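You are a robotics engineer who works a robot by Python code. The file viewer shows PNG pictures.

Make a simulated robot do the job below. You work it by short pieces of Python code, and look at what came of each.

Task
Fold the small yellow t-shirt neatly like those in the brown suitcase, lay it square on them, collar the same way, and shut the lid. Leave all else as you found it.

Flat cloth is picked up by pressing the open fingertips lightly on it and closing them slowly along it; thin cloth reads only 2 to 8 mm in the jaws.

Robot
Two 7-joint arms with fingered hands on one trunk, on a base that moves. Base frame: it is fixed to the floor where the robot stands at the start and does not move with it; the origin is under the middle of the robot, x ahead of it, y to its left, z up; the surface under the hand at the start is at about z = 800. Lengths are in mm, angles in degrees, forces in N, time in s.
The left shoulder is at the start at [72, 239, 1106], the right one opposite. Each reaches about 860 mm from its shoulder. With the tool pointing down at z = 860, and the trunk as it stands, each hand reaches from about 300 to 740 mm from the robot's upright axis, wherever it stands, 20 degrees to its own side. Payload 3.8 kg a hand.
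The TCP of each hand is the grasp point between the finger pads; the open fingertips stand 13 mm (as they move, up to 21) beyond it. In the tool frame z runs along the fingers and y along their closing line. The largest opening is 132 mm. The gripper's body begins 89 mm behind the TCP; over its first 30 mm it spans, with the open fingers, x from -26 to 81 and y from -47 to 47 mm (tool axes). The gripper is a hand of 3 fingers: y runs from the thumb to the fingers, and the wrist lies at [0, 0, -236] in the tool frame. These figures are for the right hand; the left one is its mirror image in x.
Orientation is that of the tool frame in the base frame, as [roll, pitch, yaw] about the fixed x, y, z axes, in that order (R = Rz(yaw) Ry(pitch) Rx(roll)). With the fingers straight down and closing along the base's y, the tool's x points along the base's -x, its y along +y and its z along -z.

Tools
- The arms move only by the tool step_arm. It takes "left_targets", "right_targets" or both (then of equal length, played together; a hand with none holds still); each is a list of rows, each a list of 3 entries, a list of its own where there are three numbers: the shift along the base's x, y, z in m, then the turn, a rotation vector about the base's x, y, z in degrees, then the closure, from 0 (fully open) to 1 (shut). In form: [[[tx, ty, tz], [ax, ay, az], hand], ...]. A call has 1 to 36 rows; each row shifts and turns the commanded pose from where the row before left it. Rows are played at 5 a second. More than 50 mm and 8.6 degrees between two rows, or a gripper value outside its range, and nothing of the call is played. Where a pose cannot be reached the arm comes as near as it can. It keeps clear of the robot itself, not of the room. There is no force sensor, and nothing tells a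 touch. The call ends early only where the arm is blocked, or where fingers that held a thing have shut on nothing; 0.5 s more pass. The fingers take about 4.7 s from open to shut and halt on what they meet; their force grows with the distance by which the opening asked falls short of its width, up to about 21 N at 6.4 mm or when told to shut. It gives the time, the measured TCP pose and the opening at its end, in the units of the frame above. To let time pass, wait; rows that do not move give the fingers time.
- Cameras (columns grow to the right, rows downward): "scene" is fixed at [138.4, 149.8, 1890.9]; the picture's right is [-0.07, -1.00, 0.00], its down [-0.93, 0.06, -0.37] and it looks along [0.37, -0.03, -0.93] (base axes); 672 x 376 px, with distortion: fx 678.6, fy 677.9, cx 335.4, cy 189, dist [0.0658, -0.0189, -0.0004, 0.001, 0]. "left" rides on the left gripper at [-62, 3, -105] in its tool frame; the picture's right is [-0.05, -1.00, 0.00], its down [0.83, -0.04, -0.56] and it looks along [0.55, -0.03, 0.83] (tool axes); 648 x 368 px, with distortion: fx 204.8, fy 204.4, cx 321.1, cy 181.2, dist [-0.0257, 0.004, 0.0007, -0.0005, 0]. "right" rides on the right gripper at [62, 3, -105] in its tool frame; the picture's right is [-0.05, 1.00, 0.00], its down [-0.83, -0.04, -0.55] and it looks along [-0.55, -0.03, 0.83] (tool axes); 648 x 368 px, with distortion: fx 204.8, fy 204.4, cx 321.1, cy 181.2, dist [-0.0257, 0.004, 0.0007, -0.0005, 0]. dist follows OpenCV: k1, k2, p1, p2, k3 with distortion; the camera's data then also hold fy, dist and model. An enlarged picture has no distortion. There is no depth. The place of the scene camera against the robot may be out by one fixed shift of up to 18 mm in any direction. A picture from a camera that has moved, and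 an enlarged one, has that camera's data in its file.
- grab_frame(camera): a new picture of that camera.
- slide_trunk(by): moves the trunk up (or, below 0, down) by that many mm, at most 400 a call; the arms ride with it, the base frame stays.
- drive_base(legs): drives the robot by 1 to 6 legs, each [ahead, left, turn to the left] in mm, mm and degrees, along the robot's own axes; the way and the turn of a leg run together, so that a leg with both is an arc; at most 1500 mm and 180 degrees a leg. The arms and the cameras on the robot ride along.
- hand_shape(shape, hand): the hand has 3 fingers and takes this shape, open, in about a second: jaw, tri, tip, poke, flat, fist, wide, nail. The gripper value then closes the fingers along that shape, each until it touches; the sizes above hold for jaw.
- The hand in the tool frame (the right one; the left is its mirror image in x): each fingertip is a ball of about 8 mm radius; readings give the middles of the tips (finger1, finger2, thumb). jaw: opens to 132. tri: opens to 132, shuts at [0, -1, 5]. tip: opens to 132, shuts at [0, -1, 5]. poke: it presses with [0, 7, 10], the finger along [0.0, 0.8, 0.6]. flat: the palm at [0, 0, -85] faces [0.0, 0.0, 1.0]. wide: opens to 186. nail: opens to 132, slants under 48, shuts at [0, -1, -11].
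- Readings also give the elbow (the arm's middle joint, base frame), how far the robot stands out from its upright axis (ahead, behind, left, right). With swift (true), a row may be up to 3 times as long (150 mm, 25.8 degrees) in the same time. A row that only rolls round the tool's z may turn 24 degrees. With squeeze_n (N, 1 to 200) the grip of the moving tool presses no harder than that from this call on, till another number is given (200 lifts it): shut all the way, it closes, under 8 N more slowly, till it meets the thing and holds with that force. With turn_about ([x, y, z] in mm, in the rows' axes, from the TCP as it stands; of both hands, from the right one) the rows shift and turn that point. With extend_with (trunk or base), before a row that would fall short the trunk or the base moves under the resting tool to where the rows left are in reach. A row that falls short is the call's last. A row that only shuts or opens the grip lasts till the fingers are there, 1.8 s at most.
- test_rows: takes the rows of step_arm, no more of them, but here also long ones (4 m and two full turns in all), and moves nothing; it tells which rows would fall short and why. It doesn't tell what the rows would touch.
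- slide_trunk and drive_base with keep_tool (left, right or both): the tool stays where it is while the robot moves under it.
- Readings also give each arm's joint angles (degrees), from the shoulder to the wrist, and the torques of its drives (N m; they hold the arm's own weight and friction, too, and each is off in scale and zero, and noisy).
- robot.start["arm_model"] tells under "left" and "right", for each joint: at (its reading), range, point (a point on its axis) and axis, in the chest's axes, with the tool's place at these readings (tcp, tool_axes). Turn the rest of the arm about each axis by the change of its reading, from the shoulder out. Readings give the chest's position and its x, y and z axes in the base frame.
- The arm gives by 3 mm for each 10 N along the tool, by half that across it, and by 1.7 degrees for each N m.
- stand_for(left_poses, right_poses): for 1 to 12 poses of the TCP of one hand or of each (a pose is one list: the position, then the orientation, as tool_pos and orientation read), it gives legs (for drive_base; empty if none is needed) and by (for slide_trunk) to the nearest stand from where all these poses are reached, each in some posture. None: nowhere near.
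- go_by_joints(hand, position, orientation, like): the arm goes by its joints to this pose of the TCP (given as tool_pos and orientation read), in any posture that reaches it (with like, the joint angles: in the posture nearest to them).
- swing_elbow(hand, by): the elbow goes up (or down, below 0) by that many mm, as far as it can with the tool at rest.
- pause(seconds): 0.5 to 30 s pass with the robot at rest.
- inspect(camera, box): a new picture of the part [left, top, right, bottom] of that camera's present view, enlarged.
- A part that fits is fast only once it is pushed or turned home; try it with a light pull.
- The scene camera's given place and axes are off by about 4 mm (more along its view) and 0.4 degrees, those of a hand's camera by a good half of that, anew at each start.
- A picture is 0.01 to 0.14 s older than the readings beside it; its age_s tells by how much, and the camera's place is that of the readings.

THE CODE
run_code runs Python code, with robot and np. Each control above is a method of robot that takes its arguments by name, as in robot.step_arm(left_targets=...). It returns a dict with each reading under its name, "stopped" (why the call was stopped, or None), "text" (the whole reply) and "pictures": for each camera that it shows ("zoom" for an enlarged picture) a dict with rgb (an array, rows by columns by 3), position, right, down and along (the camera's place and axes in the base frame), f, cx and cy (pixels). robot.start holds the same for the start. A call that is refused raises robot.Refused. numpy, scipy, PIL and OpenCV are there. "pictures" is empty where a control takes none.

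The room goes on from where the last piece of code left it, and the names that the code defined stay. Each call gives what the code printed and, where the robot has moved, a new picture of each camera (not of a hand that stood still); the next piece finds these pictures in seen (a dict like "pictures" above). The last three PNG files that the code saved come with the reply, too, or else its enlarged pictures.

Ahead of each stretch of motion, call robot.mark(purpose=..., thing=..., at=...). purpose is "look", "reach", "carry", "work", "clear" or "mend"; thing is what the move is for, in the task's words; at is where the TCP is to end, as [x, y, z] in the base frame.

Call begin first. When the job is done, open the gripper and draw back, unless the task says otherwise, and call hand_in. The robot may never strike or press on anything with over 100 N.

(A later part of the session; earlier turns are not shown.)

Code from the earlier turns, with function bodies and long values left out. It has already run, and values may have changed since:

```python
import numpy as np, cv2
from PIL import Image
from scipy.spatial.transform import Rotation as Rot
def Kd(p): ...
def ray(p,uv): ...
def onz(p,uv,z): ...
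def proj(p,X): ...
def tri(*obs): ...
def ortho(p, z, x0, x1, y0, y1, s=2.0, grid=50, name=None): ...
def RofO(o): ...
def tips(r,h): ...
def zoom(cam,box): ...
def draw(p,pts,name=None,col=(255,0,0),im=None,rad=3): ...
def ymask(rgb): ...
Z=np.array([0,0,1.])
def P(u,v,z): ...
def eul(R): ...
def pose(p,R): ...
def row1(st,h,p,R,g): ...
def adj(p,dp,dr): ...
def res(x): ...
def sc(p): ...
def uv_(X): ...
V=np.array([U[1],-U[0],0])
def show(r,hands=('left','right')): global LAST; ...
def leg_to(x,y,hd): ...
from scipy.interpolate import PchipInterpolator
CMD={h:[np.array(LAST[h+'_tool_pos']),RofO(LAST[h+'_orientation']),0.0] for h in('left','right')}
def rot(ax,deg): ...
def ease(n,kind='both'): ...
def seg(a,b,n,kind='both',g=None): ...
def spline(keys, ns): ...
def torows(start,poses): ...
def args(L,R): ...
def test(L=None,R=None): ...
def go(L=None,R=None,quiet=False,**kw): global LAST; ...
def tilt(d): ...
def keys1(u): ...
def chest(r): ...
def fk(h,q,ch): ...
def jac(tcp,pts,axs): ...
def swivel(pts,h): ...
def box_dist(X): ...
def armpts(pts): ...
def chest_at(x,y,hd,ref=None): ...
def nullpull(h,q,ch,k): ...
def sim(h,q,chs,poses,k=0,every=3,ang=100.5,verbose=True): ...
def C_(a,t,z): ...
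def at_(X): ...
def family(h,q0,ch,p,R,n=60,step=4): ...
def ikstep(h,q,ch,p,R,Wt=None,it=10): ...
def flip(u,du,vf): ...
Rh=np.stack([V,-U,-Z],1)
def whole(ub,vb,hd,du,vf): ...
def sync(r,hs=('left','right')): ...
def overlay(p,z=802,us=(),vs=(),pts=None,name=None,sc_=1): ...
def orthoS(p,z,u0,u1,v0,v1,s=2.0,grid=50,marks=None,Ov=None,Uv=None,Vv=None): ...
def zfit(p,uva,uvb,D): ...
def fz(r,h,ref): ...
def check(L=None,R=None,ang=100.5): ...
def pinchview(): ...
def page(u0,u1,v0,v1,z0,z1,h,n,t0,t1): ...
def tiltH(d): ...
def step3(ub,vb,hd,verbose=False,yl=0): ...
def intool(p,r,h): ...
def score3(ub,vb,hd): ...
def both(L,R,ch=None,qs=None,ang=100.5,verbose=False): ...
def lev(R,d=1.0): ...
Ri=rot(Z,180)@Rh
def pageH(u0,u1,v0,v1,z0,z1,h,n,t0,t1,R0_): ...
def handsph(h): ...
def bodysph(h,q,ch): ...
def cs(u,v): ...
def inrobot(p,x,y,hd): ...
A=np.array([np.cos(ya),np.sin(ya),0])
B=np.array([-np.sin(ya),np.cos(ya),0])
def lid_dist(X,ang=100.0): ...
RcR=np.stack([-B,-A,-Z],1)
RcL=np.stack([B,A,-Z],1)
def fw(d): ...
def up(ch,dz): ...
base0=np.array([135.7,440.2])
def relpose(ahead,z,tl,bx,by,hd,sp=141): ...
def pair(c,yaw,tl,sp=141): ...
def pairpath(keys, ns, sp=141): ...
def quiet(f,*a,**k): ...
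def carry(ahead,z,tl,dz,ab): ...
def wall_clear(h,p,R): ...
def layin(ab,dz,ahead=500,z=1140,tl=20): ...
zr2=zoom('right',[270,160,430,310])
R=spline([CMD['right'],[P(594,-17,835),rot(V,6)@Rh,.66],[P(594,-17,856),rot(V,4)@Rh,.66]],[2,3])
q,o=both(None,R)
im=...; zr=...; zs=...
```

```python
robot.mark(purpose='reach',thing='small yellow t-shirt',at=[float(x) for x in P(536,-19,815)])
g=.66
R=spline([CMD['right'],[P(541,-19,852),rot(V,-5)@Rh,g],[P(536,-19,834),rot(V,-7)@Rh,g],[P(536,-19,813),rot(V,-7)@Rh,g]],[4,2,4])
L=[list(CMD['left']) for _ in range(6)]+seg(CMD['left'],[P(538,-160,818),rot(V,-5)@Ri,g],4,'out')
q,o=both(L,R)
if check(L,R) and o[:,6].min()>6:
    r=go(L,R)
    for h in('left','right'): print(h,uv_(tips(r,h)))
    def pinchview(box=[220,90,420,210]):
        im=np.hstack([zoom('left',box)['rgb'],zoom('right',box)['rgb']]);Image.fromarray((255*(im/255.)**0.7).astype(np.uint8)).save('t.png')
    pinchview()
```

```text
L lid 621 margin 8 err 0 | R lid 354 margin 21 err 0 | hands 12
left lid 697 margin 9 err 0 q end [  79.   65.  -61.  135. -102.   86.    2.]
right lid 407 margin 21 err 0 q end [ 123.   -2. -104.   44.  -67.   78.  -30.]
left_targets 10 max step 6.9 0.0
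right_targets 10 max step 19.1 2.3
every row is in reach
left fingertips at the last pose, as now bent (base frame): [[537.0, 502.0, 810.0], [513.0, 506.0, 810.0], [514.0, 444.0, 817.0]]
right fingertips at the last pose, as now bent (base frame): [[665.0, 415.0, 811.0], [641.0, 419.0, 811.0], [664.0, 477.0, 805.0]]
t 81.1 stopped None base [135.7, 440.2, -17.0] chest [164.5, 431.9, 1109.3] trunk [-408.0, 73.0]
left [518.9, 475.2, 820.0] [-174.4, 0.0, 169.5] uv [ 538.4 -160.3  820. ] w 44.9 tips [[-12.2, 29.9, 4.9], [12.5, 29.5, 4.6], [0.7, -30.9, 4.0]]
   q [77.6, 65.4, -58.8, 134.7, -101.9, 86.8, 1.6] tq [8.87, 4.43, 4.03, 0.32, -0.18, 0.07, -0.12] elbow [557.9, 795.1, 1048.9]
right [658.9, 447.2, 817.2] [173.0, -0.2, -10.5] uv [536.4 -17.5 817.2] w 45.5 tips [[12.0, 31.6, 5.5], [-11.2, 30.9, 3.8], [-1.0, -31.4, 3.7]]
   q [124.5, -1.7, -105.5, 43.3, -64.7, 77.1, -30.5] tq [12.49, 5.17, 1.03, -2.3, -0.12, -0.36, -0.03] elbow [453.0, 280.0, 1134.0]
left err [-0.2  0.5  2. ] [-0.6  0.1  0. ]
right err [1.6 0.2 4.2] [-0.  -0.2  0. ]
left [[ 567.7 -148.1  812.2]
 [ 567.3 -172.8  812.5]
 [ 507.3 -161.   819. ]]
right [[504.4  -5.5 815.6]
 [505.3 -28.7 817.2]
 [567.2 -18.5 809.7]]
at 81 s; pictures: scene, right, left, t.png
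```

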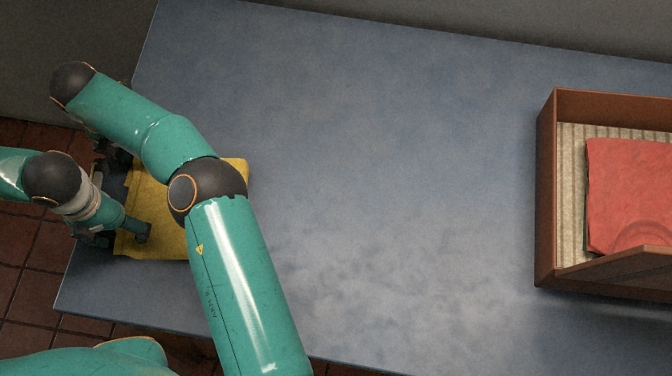

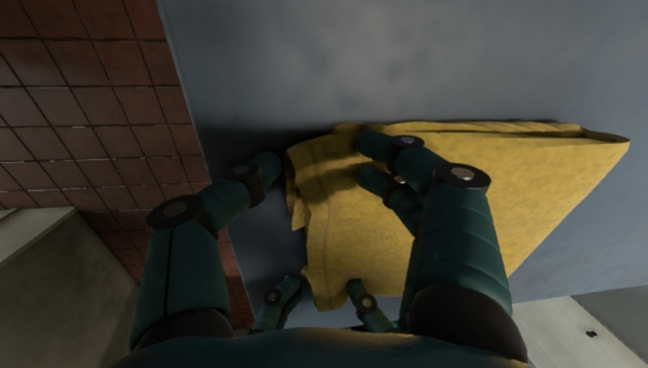

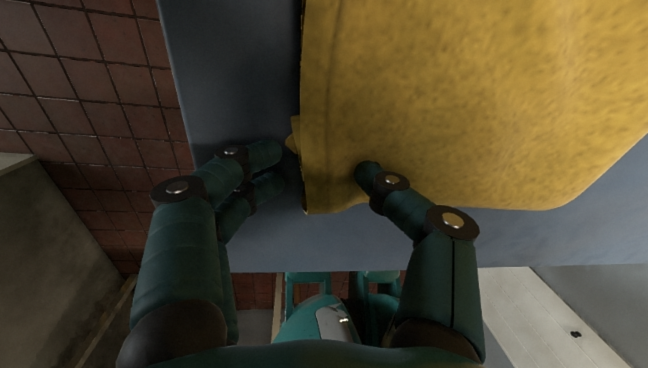

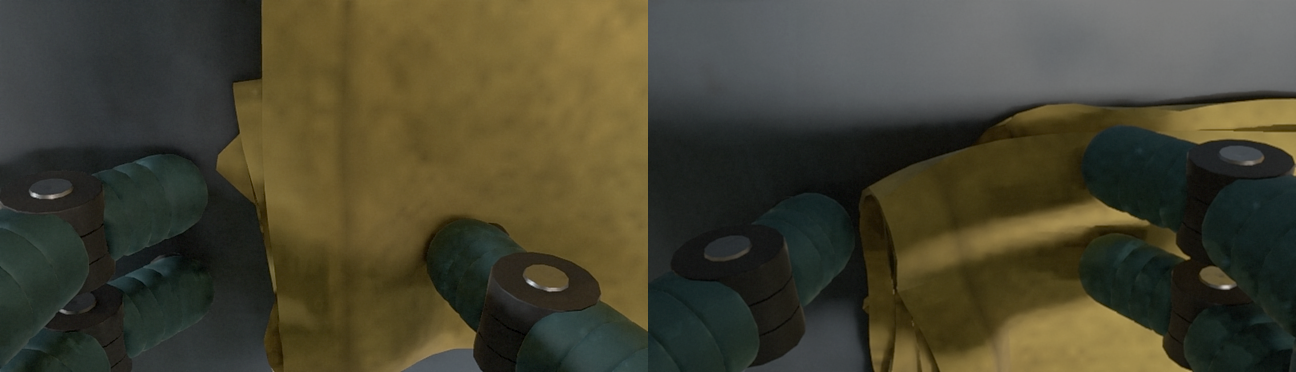

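```python
gs=[.69,.72,.75,.78,.81,.84,.87,.90,1.0,1.0];f=np.array([.09,.18,.28,.38,.48,.58,.68,.78,.92,1])
L=[[P(538-19*a,-160,816.5-3*a),rot(V,-5-5*a*a)@Ri,g] for a,g in zip(f,gs)];R=[[P(536-19*a,-19,813-3*a),rot(V,-7.5-9*a*a)@Rh,g] for a,g in zip(f,gs)]
q,o=both(L,R)
if check(L,R) and o[:,6].min()>6:
    r=go(L,R)
    for h in('left','right'): print(h,uv_(tips(r,h)))
    pinchview([220,80,420,230])
```

```text
L lid 606 margin 9 err 0 | R lid 360 margin 14 err 0 | hands 13
left lid 693 margin 10 err 0 q end [  77.   65.  -60.  134. -104.   82.    1.]
right lid 412 margin 15 err 0 q end [ 123.   -8. -108.   33.  -67.   86.  -34.]
left_targets 10 max step 2.7 1.2
right_targets 10 max step 2.7 2.1
every row is in reach
left fingertips at the last pose, as now bent (base frame): [[533.0, 482.0, 803.0], [510.0, 487.0, 803.0], [510.0, 425.0, 815.0]]
right fingertips at the last pose, as now bent (base frame): [[661.0, 395.0, 813.0], [638.0, 400.0, 813.0], [660.0, 456.0, 797.0]]
t 83.6 stopped None base [135.7, 440.2, -17.0] chest [164.2, 432.4, 1109.2] trunk [-408.0, 73.0]
left [516.5, 457.4, 818.1] [-169.8, 0.1, 169.7] uv [ 520.5 -159.4  818.1] w 12.9 tips [[-11.3, 11.0, 2.6], [11.8, 10.0, 3.7], [0.0, -6.3, 0.5]]
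   q [75.8, 64.8, -57.6, 134.4, -103.2, 83.0, 1.2] tq [6.54, 4.18, 2.48, 0.45, -0.09, -0.47, -0.15] elbow [556.0, 795.0, 1041.0]
right [655.2, 430.1, 815.1] [163.8, -0.3, -10.8] uv [518.9 -18.  815.1] w 12.5 tips [[12.4, 10.7, 3.6], [-11.9, 8.6, 2.5], [-0.4, -7.4, 1.0]]
   q [123.6, -8.4, -108.8, 32.7, -66.0, 85.8, -33.5] tq [10.14, 4.64, -0.35, -2.57, -0.27, 0.01, 0.05] elbow [442.0, 312.1, 1115.1]
left err [0.9 1.4 4.6] [-0.2 -0.1  0.2]
right err [1.3 1.7 5.1] [ 0.2 -0.4 -0.3]
left [[ 530.9 -148.1  813.6]
 [ 529.6 -171.2  812.7]
 [ 514.2 -159.4  818.7]]
right [[507.6  -5.7 814.7]
 [510.1 -30.  815. ]
 [525.8 -18.4 812.1]]
at 84 s; pictures: scene, right, left, t.png
```

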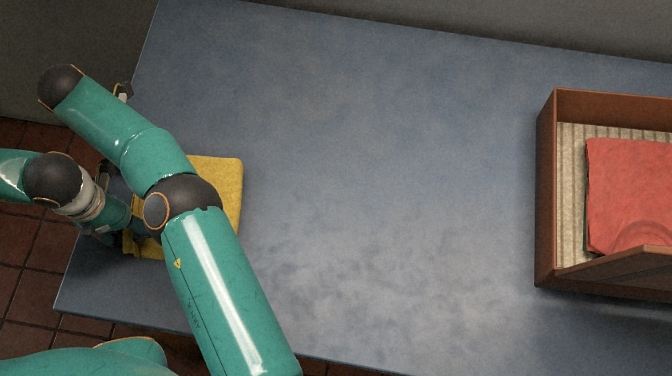

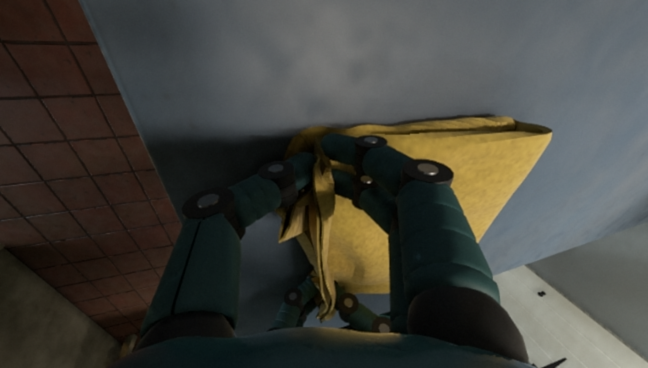

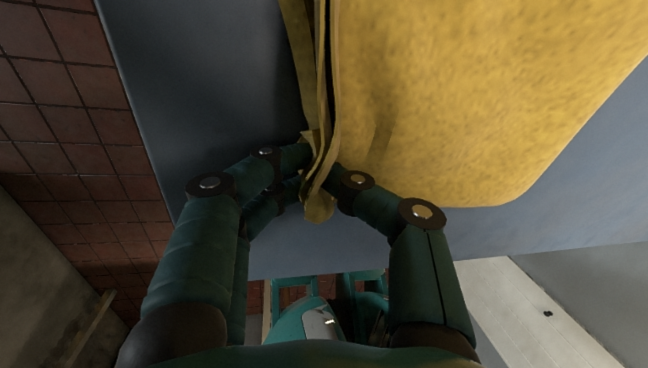

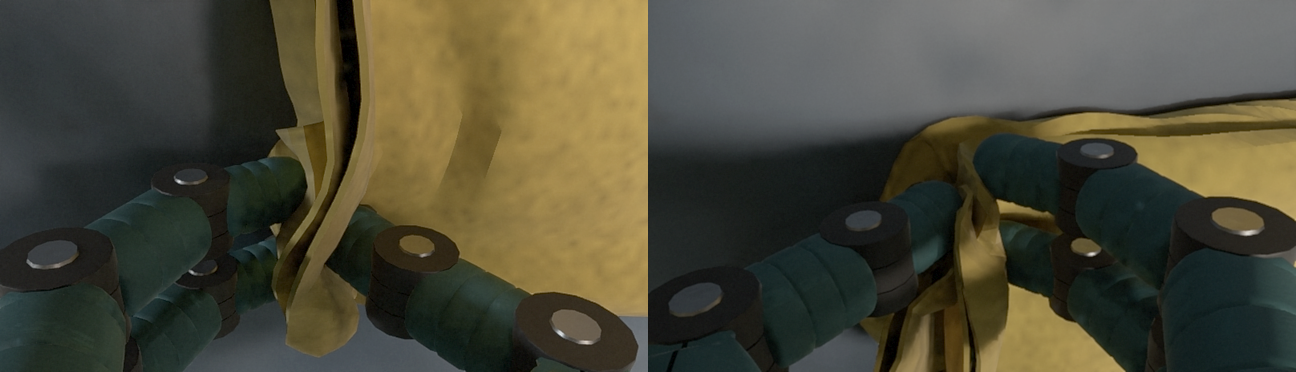

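```python
def big(cam,box,name,gam=0.6,f=2):
    p=zoom(cam,box);im=cv2.resize(p['rgb'],None,fx=f,fy=f,interpolation=cv2.INTER_CUBIC);Image.fromarray((255*(im/255.)**gam).astype(np.uint8)).save(name);return p
p1=big('left',[265,110,375,200],'t.png');p2=big('right',[255,115,375,250],'t2.png');p3=big('right',[265,235,375,335],'t3.png')
```

```text
at 88 s; pictures: t.png, t2.png, t3.png
```

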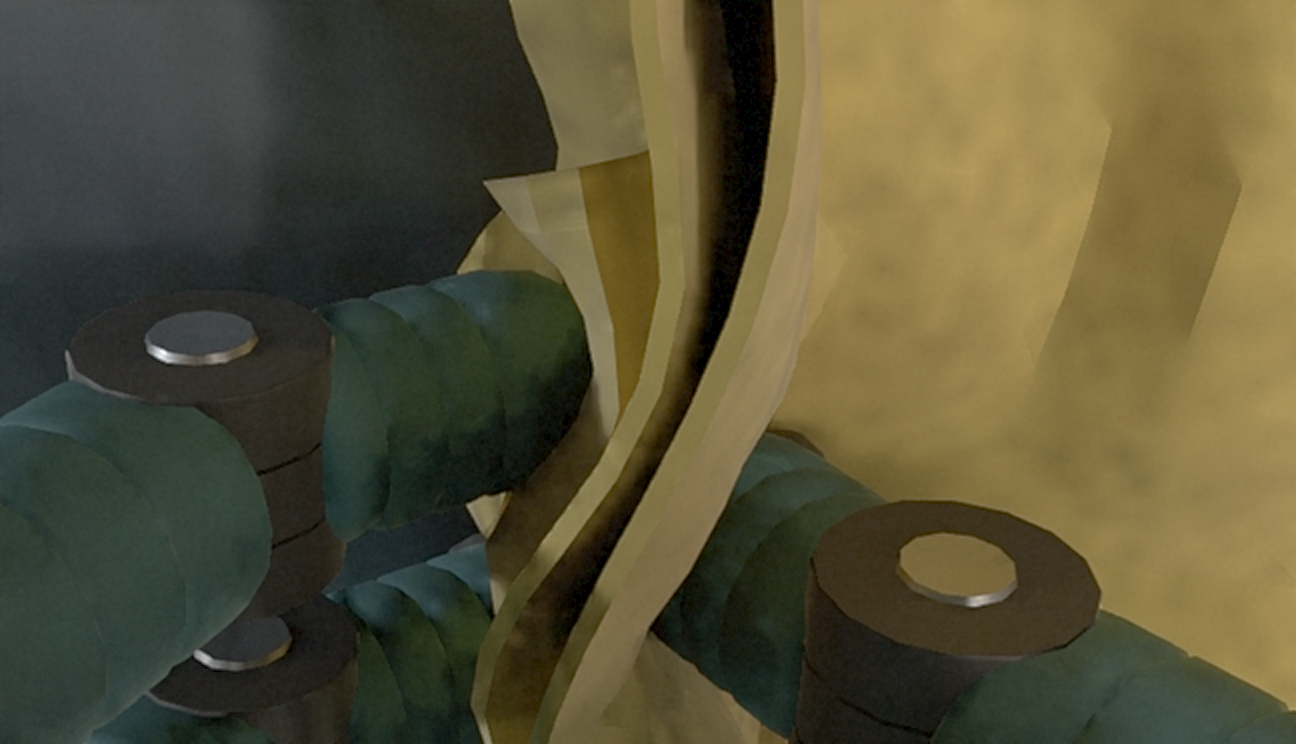

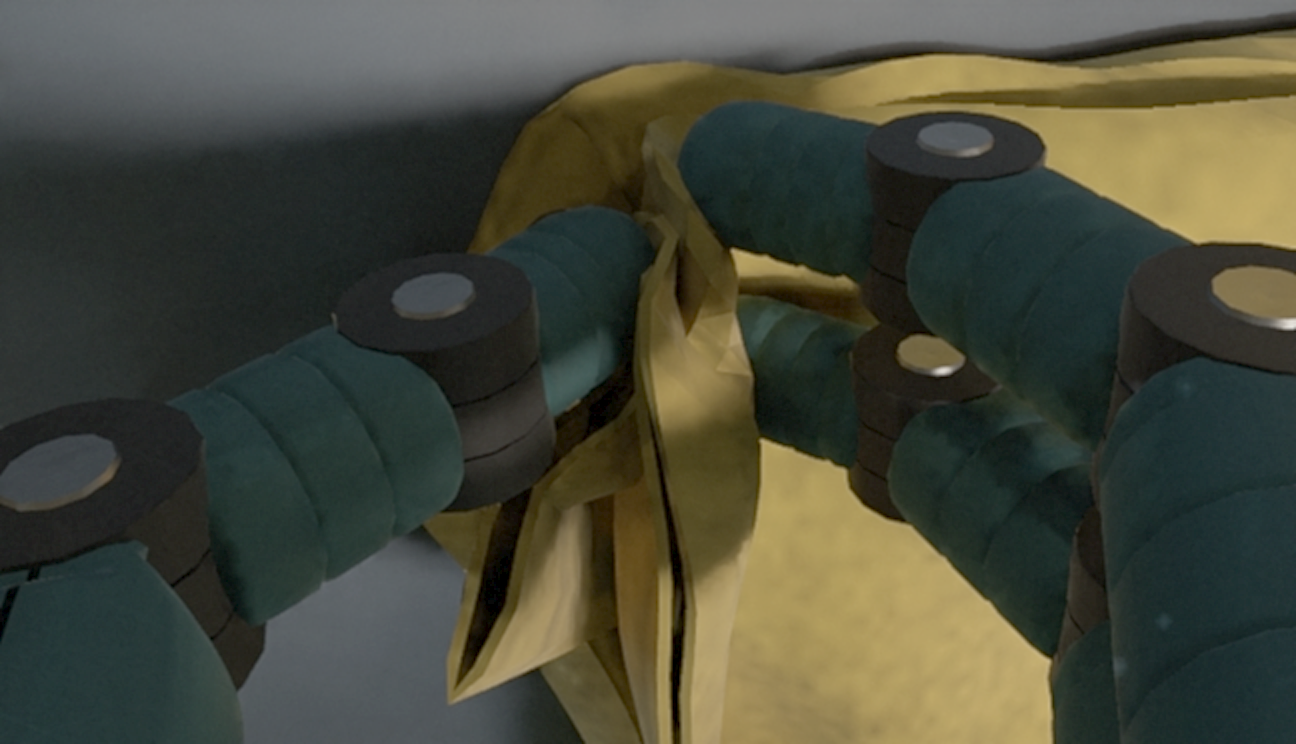

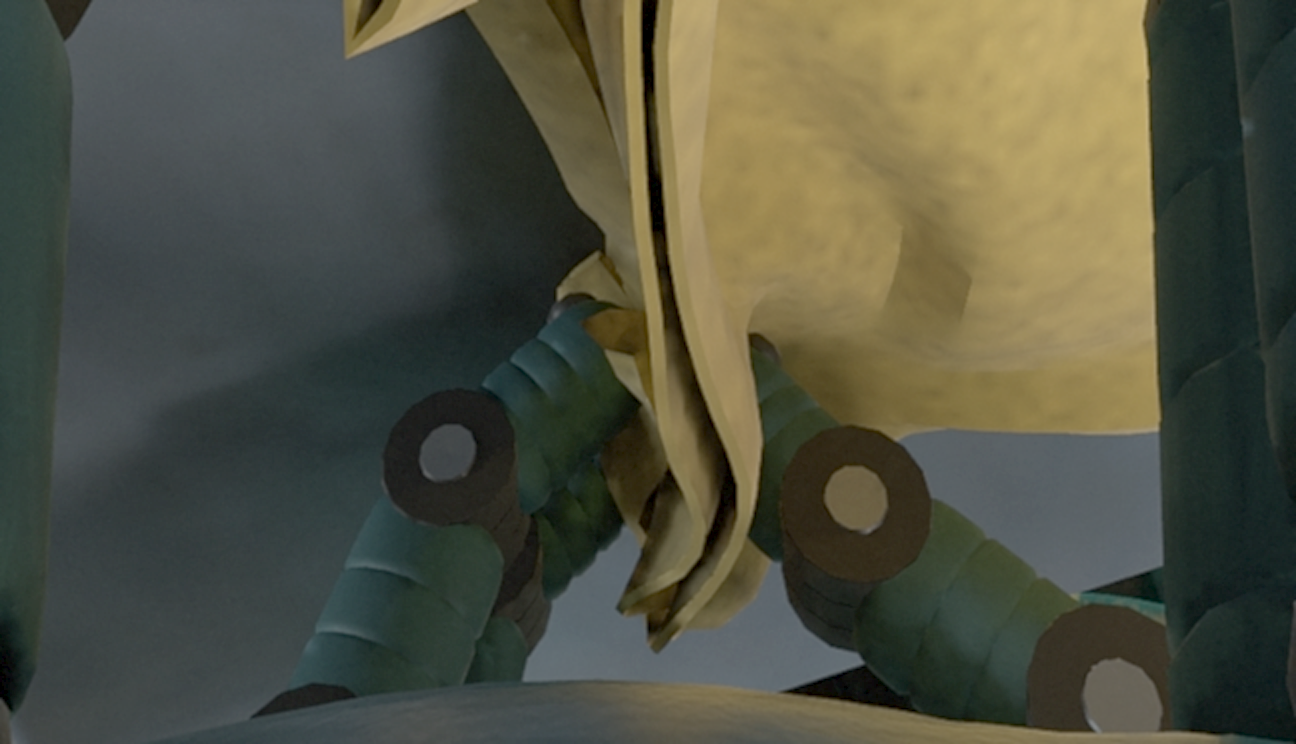

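```python
robot.mark(purpose='mend',thing='small yellow t-shirt',at=[float(x) for x in P(540,-19,850)])
gs=[.87,.81,.75,.70,.66,.62];f=np.array([.12,.32,.52,.72,.88,1.0])
L=[[P(520+21*a,-160,818+3*a),rot(V,-10+5*a)@Ri,g] for a,g in zip(f,gs)];R=[[P(518+21*a,-19,816+3*a),rot(V,-16+9*a)@Rh,g] for a,g in zip(f,gs)]
L+=seg(L[-1],[P(543,-160,862),rot(V,-3)@Ri,.62],4,'in');R+=seg(R[-1],[P(541,-19,860),rot(V,-3)@Rh,.62],4,'in')
q,o=both(L,R)
if check(L,R) and o[:,6].min()>6:
    r=go(L,R)
    pinchview([220,60,460,260])
    zs=zoom('scene',[95,140,265,275]);Image.fromarray((255*(cv2.resize(zs['rgb'],None,fx=1.5,fy=1.5)/255.)**0.7).astype(np.uint8)).save('t2.png')
```

```text
L lid 609 margin 8 err 0 | R lid 353 margin 16 err 0 | hands 13
left lid 695 margin 9 err 0 q end [ 84.  66. -57. 135. -94.  91.   4.]
right lid 405 margin 16 err 0 q end [ 128.    4. -101.   50.  -64.   77.  -29.]
left_targets 10 max step 14.1 1.0
right_targets 10 max step 14.1 1.8
every row is in reach
left fingertips at the last pose, as now bent (base frame): [[534.0, 487.0, 859.0], [511.0, 492.0, 859.0], [519.0, 473.0, 863.0]]
right fingertips at the last pose, as now bent (base frame): [[670.0, 440.0, 857.0], [646.0, 445.0, 857.0], [661.0, 460.0, 858.0]]
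t 91.2 stopped None base [135.7, 440.2, -17.0] chest [165.6, 431.7, 1109.1] trunk [-408.0, 73.0]
left [521.0, 479.5, 862.7] [-176.8, -0.1, 169.6] uv [ 543.  -159.   862.7] w 50.5 tips [[-12.1, 32.9, 4.0], [12.2, 32.9, 5.8], [-0.2, -35.0, 3.3]]
   q [84.0, 66.5, -56.5, 135.5, -93.8, 91.5, 3.4] tq [9.99, 4.17, 5.16, 0.09, -0.1, -0.05, -0.07] elbow [566.1, 787.8, 1076.0]
right [660.1, 452.2, 860.2] [177.2, -0.2, -10.4] uv [541.6 -17.2 860.2] w 49.8 tips [[13.1, 33.1, 4.9], [-12.8, 32.7, 5.1], [-0.3, -33.7, 3.4]]
   q [128.2, 4.0, -101.6, 50.2, -63.5, 76.4, -29.0] tq [15.95, 5.97, 3.41, -4.03, -0.07, 0.05, -0.08] elbow [456.0, 258.0, 1165.3]
left err [ 1.  -0.1  0.7] [-0.2  0.1  0.1]
right err [1.8 0.2 0.2] [ 0.2 -0.2  0.1]
at 91 s; pictures: scene, right, left, t.png, t2.png
```

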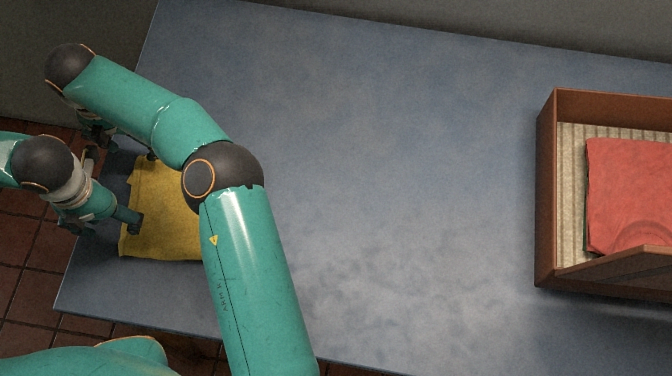

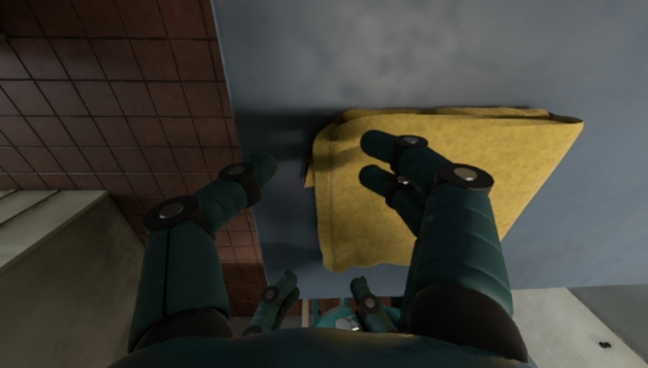

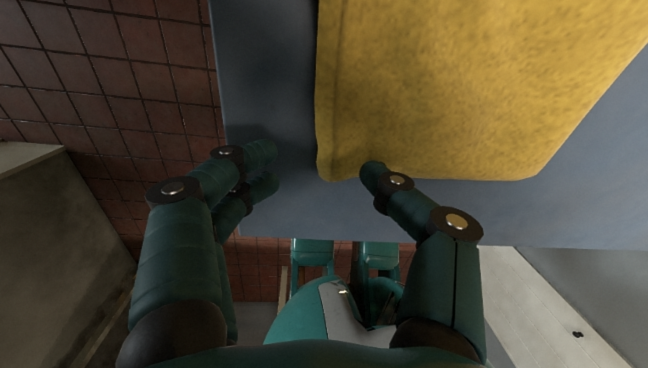

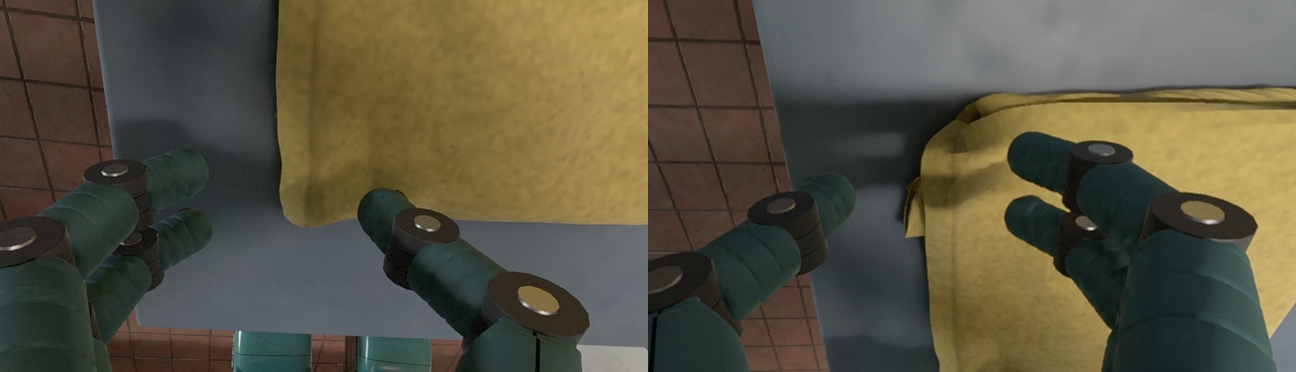

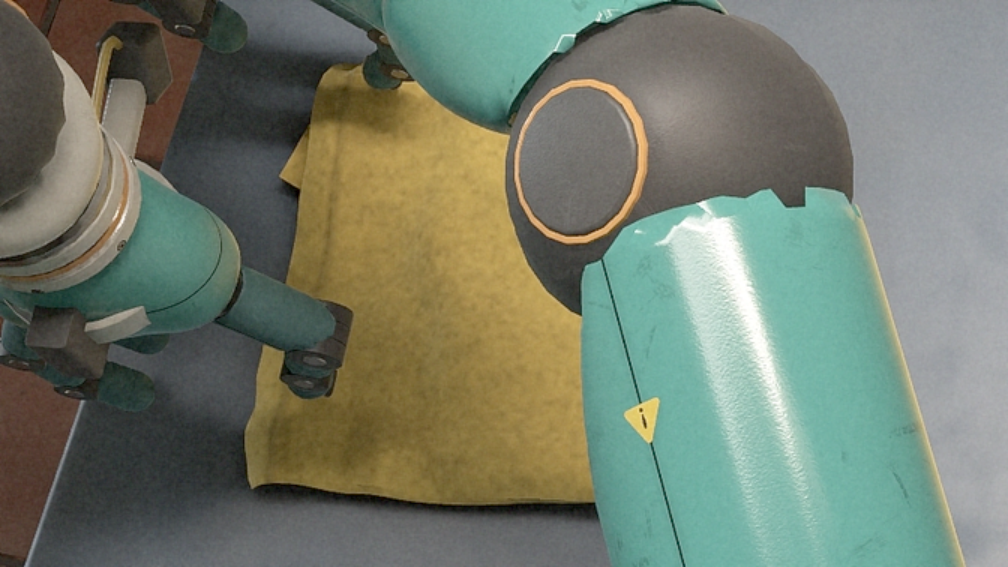

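```python
robot.mark(purpose='reach',thing='small yellow t-shirt',at=[float(x) for x in P(366,-22,815)])
g=.68
L=spline([CMD['left'],[P(455,-163,872),rot(V,2)@Ri,g],[P(368,-165,862),rot(V,7)@Ri,g]],[3,4]);R=spline([CMD['right'],[P(455,-20,868),rot(V,2)@Rh,g],[P(368,-22,858),rot(V,5)@Rh,g]],[3,4])
q,o=both(L,R)
if check(L,R) and o[:,6].min()>6:
    r=go(L,R)
    for h in('left','right'): print(h,uv_(tips(r,h)))
    L13=robot.grab_frame(camera='left')['pictures']['left'];R13=robot.grab_frame(camera='right')['pictures']['right'];S13=zoom('scene',[95,125,295,285])
    Image.fromarray(np.hstack([orthoS(L13,818,300,460,-220,-70,4,20,uv_(tips(r,'left'))),orthoS(R13,815,300,460,-110,40,4,20,uv_(tips(r,'right')))])).save('t2.png')
    Image.fromarray(orthoS(sc(S13),815,310,590,-220,30,3,20)).save('t.png')
```

```text
L lid 438 margin 11 err 0 | R lid 206 margin 35 err 0 | hands 14
left lid 479 margin 11 err 0 q end [104.  29. -71. 108. -93. 100.  17.]
right lid 258 margin 35 err 0 q end [ 126.   40. -104.   89.  -69.   62.  -29.]
left_targets 7 max step 32.1 1.7
right_targets 7 max step 31.1 1.7
every row is in reach
left fingertips at the last pose, as now bent (base frame): [[502.0, 339.0, 861.0], [478.0, 344.0, 861.0], [478.0, 275.0, 854.0]]
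right fingertips at the last pose, as now bent (base frame): [[631.0, 248.0, 850.0], [608.0, 253.0, 850.0], [631.0, 316.0, 857.0]]
t 93.1 stopped None base [135.7, 440.1, -17.0] chest [164.7, 431.8, 1110.7] trunk [-408.0, 73.0]
left [483.4, 308.3, 862.6] [173.1, -0.2, 169.7] uv [ 367.9 -164.7  862.6] w 41.6 tips [[-11.6, 28.7, 5.0], [12.0, 28.9, 5.4], [0.0, -30.0, 4.7]]
   q [104.8, 29.1, -72.4, 107.3, -92.4, 98.2, 17.1] tq [13.43, 3.12, 5.93, 0.77, -0.16, 0.02, -0.09] elbow [589.0, 559.0, 1090.1]
right [624.9, 281.6, 857.6] [-174.9, -0.2, -10.5] uv [367.4 -20.7 857.6] w 41.2 tips [[11.4, 28.6, 6.3], [-11.9, 29.8, 5.4], [0.1, -30.0, 4.1]]
   q [125.7, 39.6, -105.5, 88.5, -68.0, 61.1, -29.8] tq [16.21, 3.88, 5.2, -3.21, 0.07, -0.05, -0.09] elbow [425.0, 64.9, 1207.1]
left err [ 0.2 -0.2  0.6] [-0.1  0.2  0.2]
right err [ 1.1 -0.8 -0.4] [ 0.1 -0.2  0. ]
left [[ 397.  -153.2  861. ]
 [ 397.2 -176.8  860.8]
 [ 338.6 -164.7  854.3]]
right [[339.5  -9.3 848.8]
 [338.2 -32.6 849.5]
 [397.7 -20.6 856.2]]
at 93 s; pictures: scene, right, left, t2.png, t.png
```

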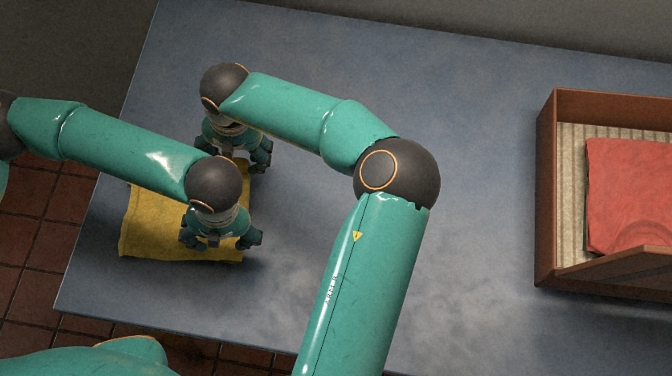

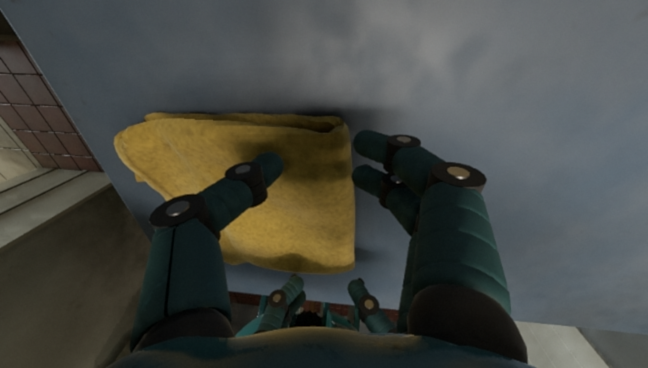

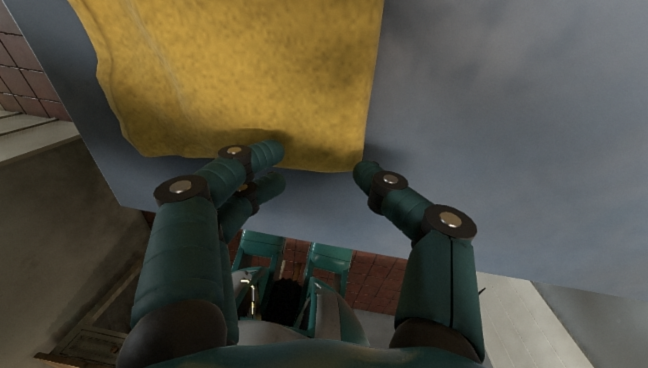

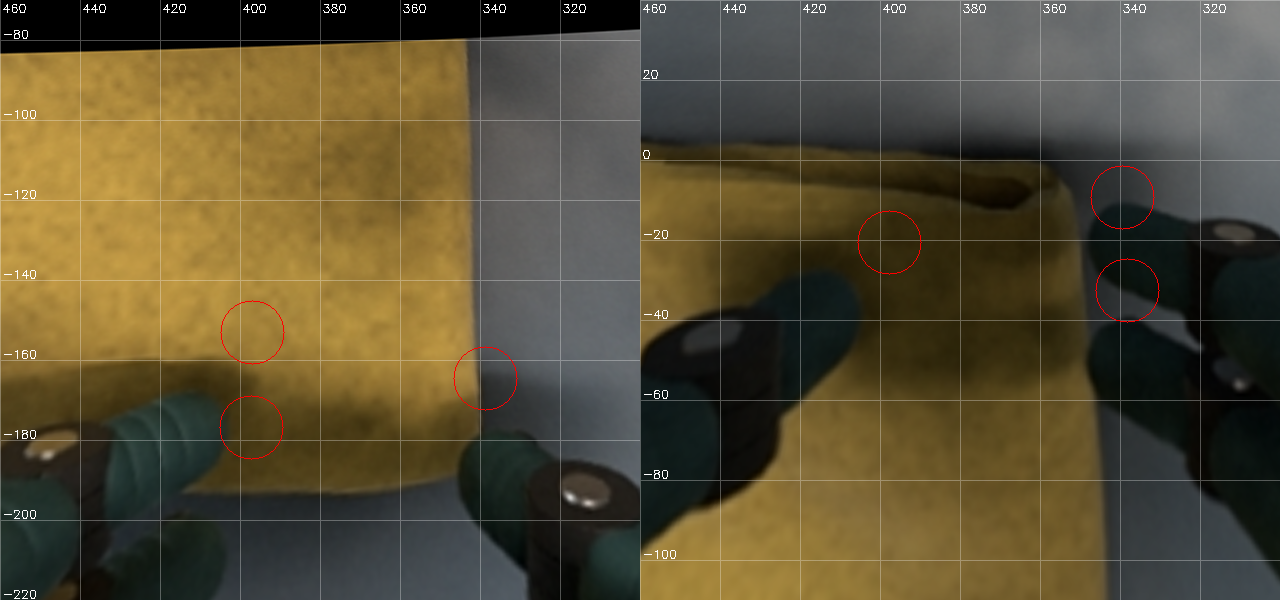

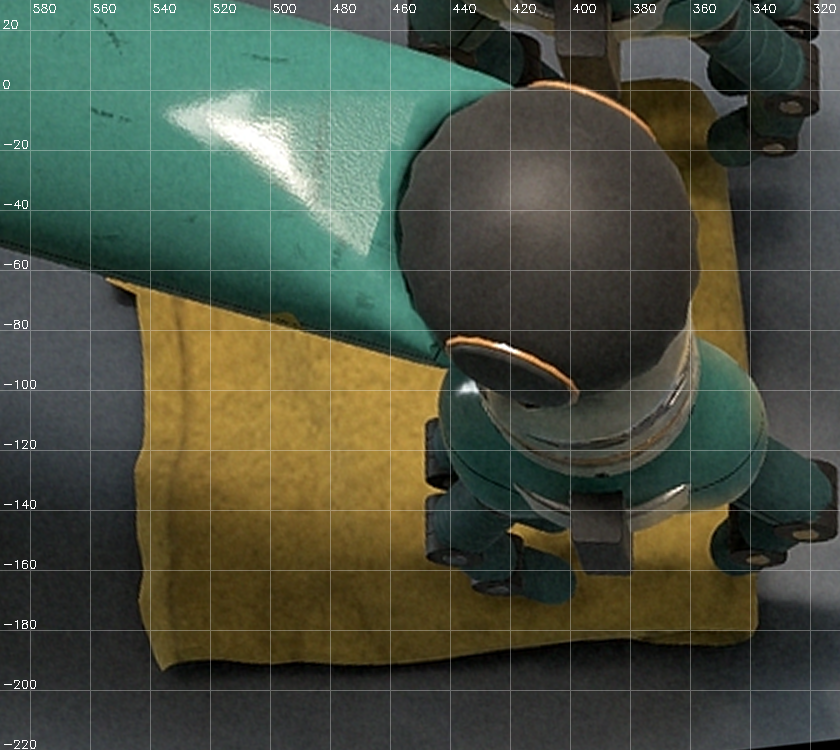

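```python
g=.72
L=seg(CMD['left'],[P(354,-165,818),rot(V,8.5)@Ri,g],6,'out');R=seg(CMD['right'],[P(365,-22,813),rot(V,6.5)@Rh,g],6,'out')
for ps in(L,R):
    ps[0][0][:2]=0.4*ps[0][0][:2]+0.6*ps[-1][0][:2]
    for i in(1,2,3,4): ps[i][0][:2]=ps[-1][0][:2]
q,o=both(L,R)
if check(L,R) and o[:,6].min()>6:
    r=go(L,R)
    for h in('left','right'): print(h,uv_(tips(r,h)))
    pinchview()
```

```text
L lid 418 margin 17 err 0 | R lid 205 margin 40 err 0 | hands 15
left lid 458 margin 18 err 0 q end [105.  25. -79. 102. -95.  94.  16.]
right lid 257 margin 40 err 0 q end [ 121.   39. -107.   88.  -71.   57.  -30.]
left_targets 6 max step 14.2 0.4
right_targets 6 max step 10.8 0.4
every row is in reach
left fingertips at the last pose, as now bent (base frame): [[498.0, 321.0, 817.0], [475.0, 326.0, 817.0], [476.0, 266.0, 810.0]]
right fingertips at the last pose, as now bent (base frame): [[631.0, 249.0, 803.0], [608.0, 254.0, 804.0], [630.0, 309.0, 812.0]]
t 94.7 stopped None base [135.7, 440.2, -17.0] chest [164.2, 432.1, 1110.7] trunk [-408.0, 73.0]
left [481.2, 294.2, 820.7] [171.6, 0.1, 169.6] uv [ 353.6 -164.3  820.7] w 38.0 tips [[-12.1, 26.4, 5.2], [12.6, 25.9, 5.2], [0.5, -26.1, 2.8]]
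   q [102.6, 24.6, -76.5, 102.2, -96.7, 96.2, 16.0] tq [11.35, 2.57, 4.21, 0.78, 0.0, -0.06, -0.05] elbow [580.9, 540.1, 1069.0]
right [624.5, 280.2, 815.7] [-173.2, -0.5, -10.4] uv [366.  -20.9 815.7] w 38.0 tips [[12.1, 25.8, 4.6], [-12.2, 26.0, 5.1], [0.4, -27.0, 4.4]]
   q [121.1, 38.8, -106.5, 88.1, -71.3, 56.3, -29.8] tq [13.44, 3.81, 3.45, -2.08, -0.17, -0.01, -0.1] elbow [428.9, 61.0, 1180.2]
left err [ 0.6 -0.5  2.7] [-0.1 -0.1  0.1]
right err [1.3 0.7 2.7] [ 0.2 -0.5  0.1]
left [[ 380.5 -152.3  819.4]
 [ 380.  -177.   819.3]
 [ 328.2 -164.8  814.1]]
right [[340.9  -8.7 808.2]
 [340.7 -33.  807.5]
 [393.3 -20.5 814.5]]
at 95 s; pictures: scene, right, left, t.png
```

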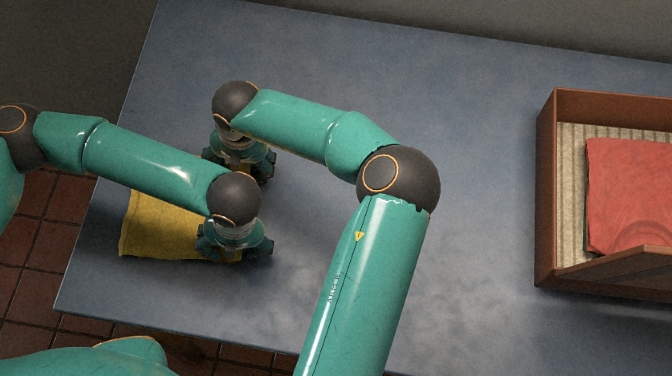

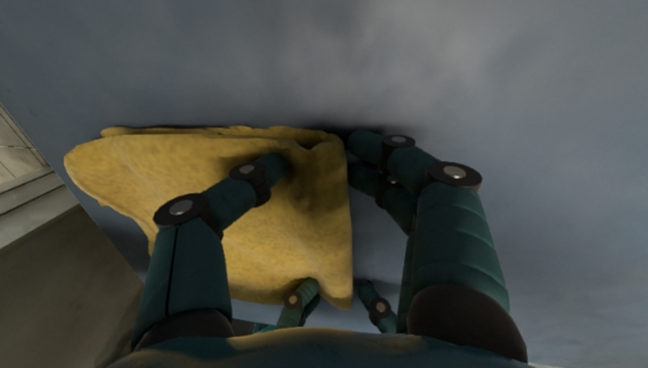

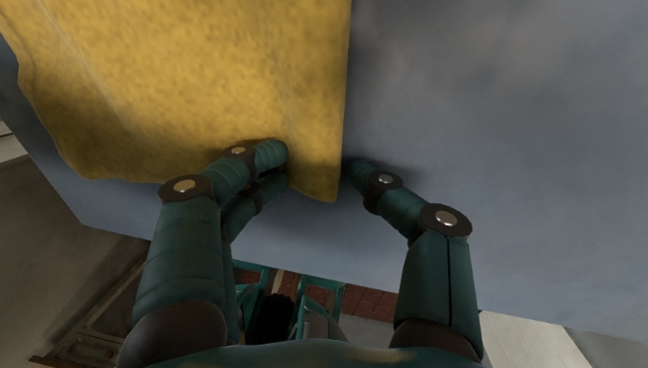

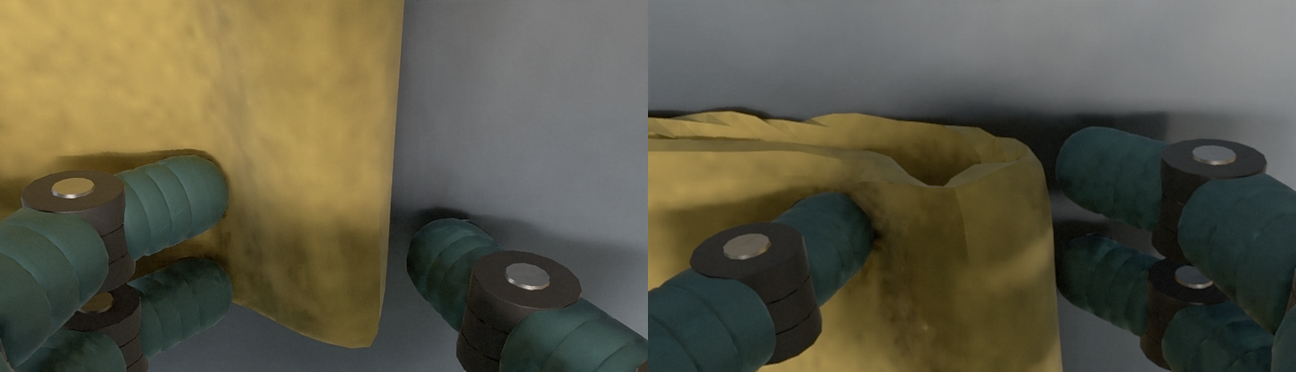

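```python
gs=[.75,.78,.81,.84,.87,.90,1.0,1.0];f=np.array([.12,.25,.38,.5,.63,.76,.92,1])
L=[[P(354+14*a,-165,817.5-2.5*a),rot(V,9+9*a*a)@Ri,g] for a,g in zip(f,gs)];R=[[P(365+14*a,-22,812.5-2.5*a),rot(V,7+6*a*a)@Rh,g] for a,g in zip(f,gs)]
q,o=both(L,R)
if check(L,R) and o[:,6].min()>6:
    r=go(L,R)
    for h in('left','right'): print(h,uv_(tips(r,h)))
    pinchview([220,90,420,240])
```

```text
L lid 394 margin 16 err 0 | R lid 190 margin 40 err 0 | hands 16
left lid 434 margin 16 err 0 q end [107.  21. -83.  97. -91.  99.  16.]
right lid 242 margin 41 err 0 q end [ 118.   41. -104.   89.  -70.   53.  -32.]
left_targets 8 max step 2.3 2.4
right_targets 8 max step 2.3 1.6
every row is in reach
left fingertips at the last pose, as now bent (base frame): [[500.0, 332.0, 818.0], [477.0, 338.0, 818.0], [479.0, 285.0, 803.0]]
right fingertips at the last pose, as now bent (base frame): [[634.0, 267.0, 799.0], [611.0, 272.0, 799.0], [632.0, 320.0, 812.0]]
t 97.5 stopped None base [135.7, 440.2, -17.0] chest [164.0, 431.8, 1110.4] trunk [-408.0, 73.0]
left [483.0, 306.9, 818.8] [162.4, 0.2, 169.5] uv [ 366.4 -164.9  818.8] w 14.9 tips [[-12.1, 12.0, 4.9], [12.6, 12.3, 4.3], [-0.8, -7.8, -0.2]]
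   q [107.4, 21.1, -82.2, 97.0, -91.3, 99.2, 15.7] tq [10.7, 2.83, 3.2, 0.5, 0.26, 0.04, -0.05] elbow [573.1, 513.9, 1086.8]
right [626.7, 291.6, 813.6] [-166.8, -0.4, -10.4] uv [377.6 -20.8 813.6] w 15.8 tips [[11.5, 12.2, 3.5], [-12.1, 11.1, 2.8], [0.4, -9.9, 1.4]]
   q [118.2, 41.0, -104.0, 88.9, -70.2, 52.4, -32.4] tq [12.78, 2.35, 3.75, -1.8, -0.1, -0.64, -0.07] elbow [424.9, 46.1, 1167.9]
left err [-0.2 -1.6  3.8] [-0.4 -0.1  0. ]
right err [ 0.9 -1.6  3.6] [ 0.1 -0.4  0.1]
left [[ 379.3 -152.8  817.8]
 [ 379.4 -177.5  818.4]
 [ 358.9 -164.1  816.6]]
right [[366.5  -9.2 807.5]
 [367.4 -32.8 808.3]
 [387.5 -20.4 814.5]]
at 98 s; pictures: scene, right, left, t.png
```

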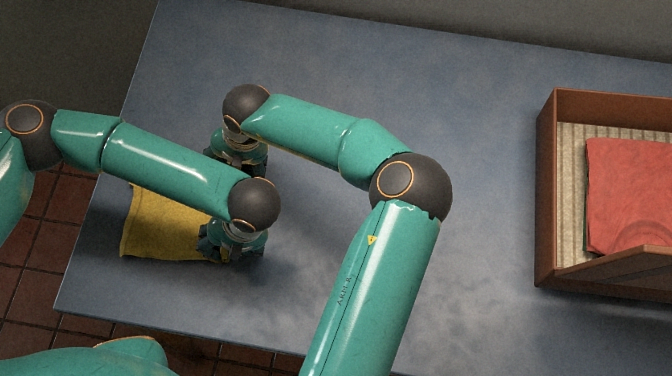

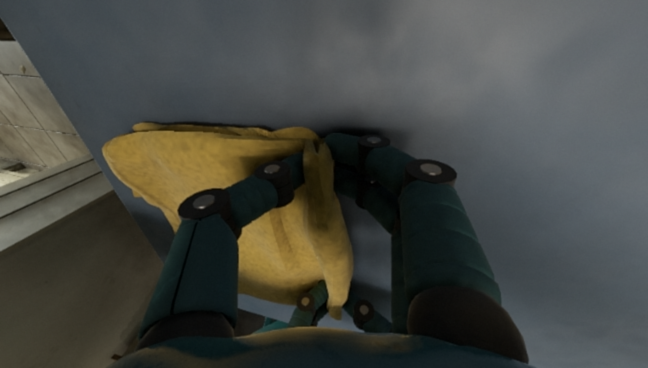

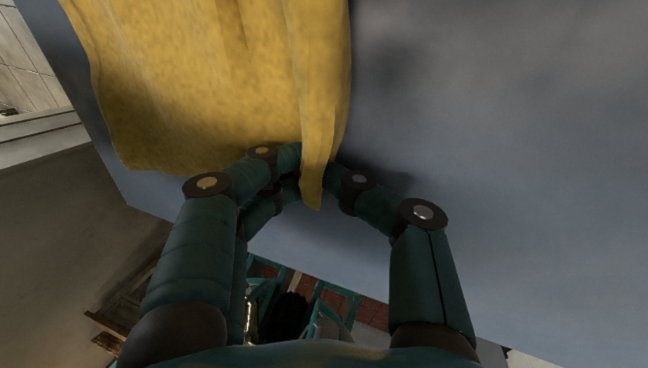

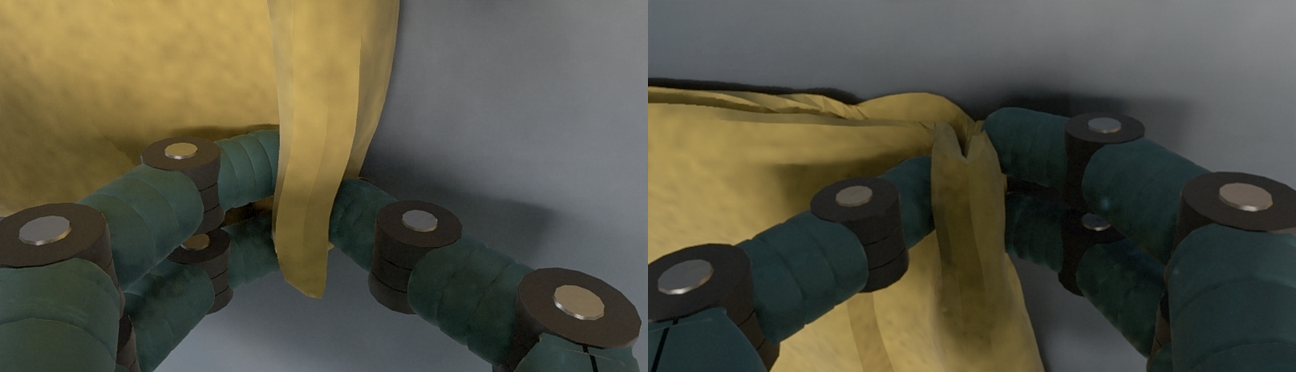

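```python
SP=144
def pair2(c,yaw,tl,da,dz,sp=SP,dt=0):
    # da: right hand ahead of left; dz: told height of left over right
    Rz=rot(Z,yaw);b=Rz@B;a=Rz@A
    return [c+sp/2*b-da/2*a+dz/2*Z,Rz@fw(tl+dt)@RcL,1],[c-sp/2*b+da/2*a-dz/2*Z,Rz@fw(tl-dt)@RcR,1]
def path2(keys,ns):
    T=np.r_[0,np.cumsum(ns)];pp=PchipInterpolator(T,np.array([np.r_[k[0],k[1:]] for k in keys]));L=[];R=[]
    for t in range(1,T[-1]+1):
        x=pp(t);l,r_=pair2(x[:3],x[3],x[4],x[5],x[6],SP,x[7] if len(x)>7 else 0);L.append(l);R.append(r_)
    return L,R
k0=(P(372,-93,816),90.1,15.5,11,5,2.5)
l,r_=pair2(k0[0],*k0[1:5],SP,k0[5]);print(uv_(l[0]),uv_(r_[0]),Rot.from_matrix(l[1]@CMD['left'][1].T).as_rotvec(degrees=True),Rot.from_matrix(r_[1]@CMD['right'][1].T).as_rotvec(degrees=True))
cend=np.r_[base0,1062]+480*(rot(Z,-6.4)@A)
keys=[k0,(P(400,-93,895),90,8,8,9,1),(P(440,-93,975),90,-2,2,12,0),(P(445,-92,1020),86,-6,0,12,0),(cend,-6.4,8,0,12,0)]
La,Ra=path2(keys,[6,6,4,18])
q,o=both(La,Ra);print(o[:,1].round())
if check(La,Ra) and o[:,6].min()>6:
    robot.mark(purpose='carry',thing='small yellow t-shirt',at=[float(x) for x in C_(225,235,865)])
    r=go(La[:16],Ra[:16])
    pinchview([140,0,500,330])
    zs=zoom('scene',[40,60,300,290]);Image.fromarray((255*(cv2.resize(zs['rgb'],None,fx=1.5,fy=1.5)/255.)**0.7).astype(np.uint8)).save('t2.png')
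```

```text
[ 366.5 -165.   818.5] [377.5 -21.  813.5] [ 0. -0.  0.] [-0. -0.  0.]
L lid 402 margin 10 err 0 | R lid 193 margin 14 err 0 | hands 13
[16. 17. 17. 18. 18. 19. 20. 20. 21. 22. 22. 22. 21. 21. 21. 22. 22. 22. 22. 21. 20. 19. 18. 17. 16. 15. 14. 12. 11. 11. 10. 10. 11. 12.]
left lid 442 margin 10 err 0 q end [ 121.   53.  -63.  100.  -79.  103. -103.]
right lid 246 margin 14 err 0 q end [ 156.   54. -114.  102.  -56.   71.   65.]
left_targets 34 max step 17.2 8.6
right_targets 34 max step 16.4 8.6
every row is in reach
left fingertips at the last pose, as now bent (base frame): [[625.0, 354.0, 1066.0], [632.0, 377.0, 1066.0], [609.0, 371.0, 1067.0]]
right fingertips at the last pose, as now bent (base frame): [[561.0, 223.0, 1051.0], [568.0, 246.0, 1051.0], [585.0, 228.0, 1056.0]]
t 101.3 stopped None base [135.7, 440.2, -17.0] chest [165.2, 431.7, 1109.9] trunk [-408.0, 73.0]
left [499.9, 389.4, 1026.4] [-173.9, 0.1, 165.4] uv [ 450.6 -163.3 1026.4] w 9.9 tips [[-11.2, 10.9, 4.4], [11.5, 9.2, 3.8], [0.4, -9.2, 1.9]]
   q [112.7, 55.3, -54.5, 122.2, -71.0, 97.6, 8.3] tq [11.73, 2.33, 5.37, -1.34, -0.08, -0.09, -0.06] elbow [593.0, 688.9, 1180.9]
right [639.8, 352.8, 1014.0] [174.3, -0.3, -14.5] uv [ 440.1  -19.1 1014. ] w 13.9 tips [[12.4, 11.8, 3.2], [-12.0, 11.5, 4.0], [0.4, -9.9, 1.4]]
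   q [140.9, 25.0, -99.0, 67.1, -57.8, 87.3, -27.0] tq [16.61, 6.18, 4.16, -4.41, -0.08, 0.06, 0.01] elbow [428.0, 169.8, 1272.0]
left err [0.6 0.4 0.4] [-0.1 -0.1 -0. ]
right err [1.1 0.1 0. ] [ 0.2 -0.4  0.1]
at 102 s; pictures: scene, right, left, t.png, t2.png
```

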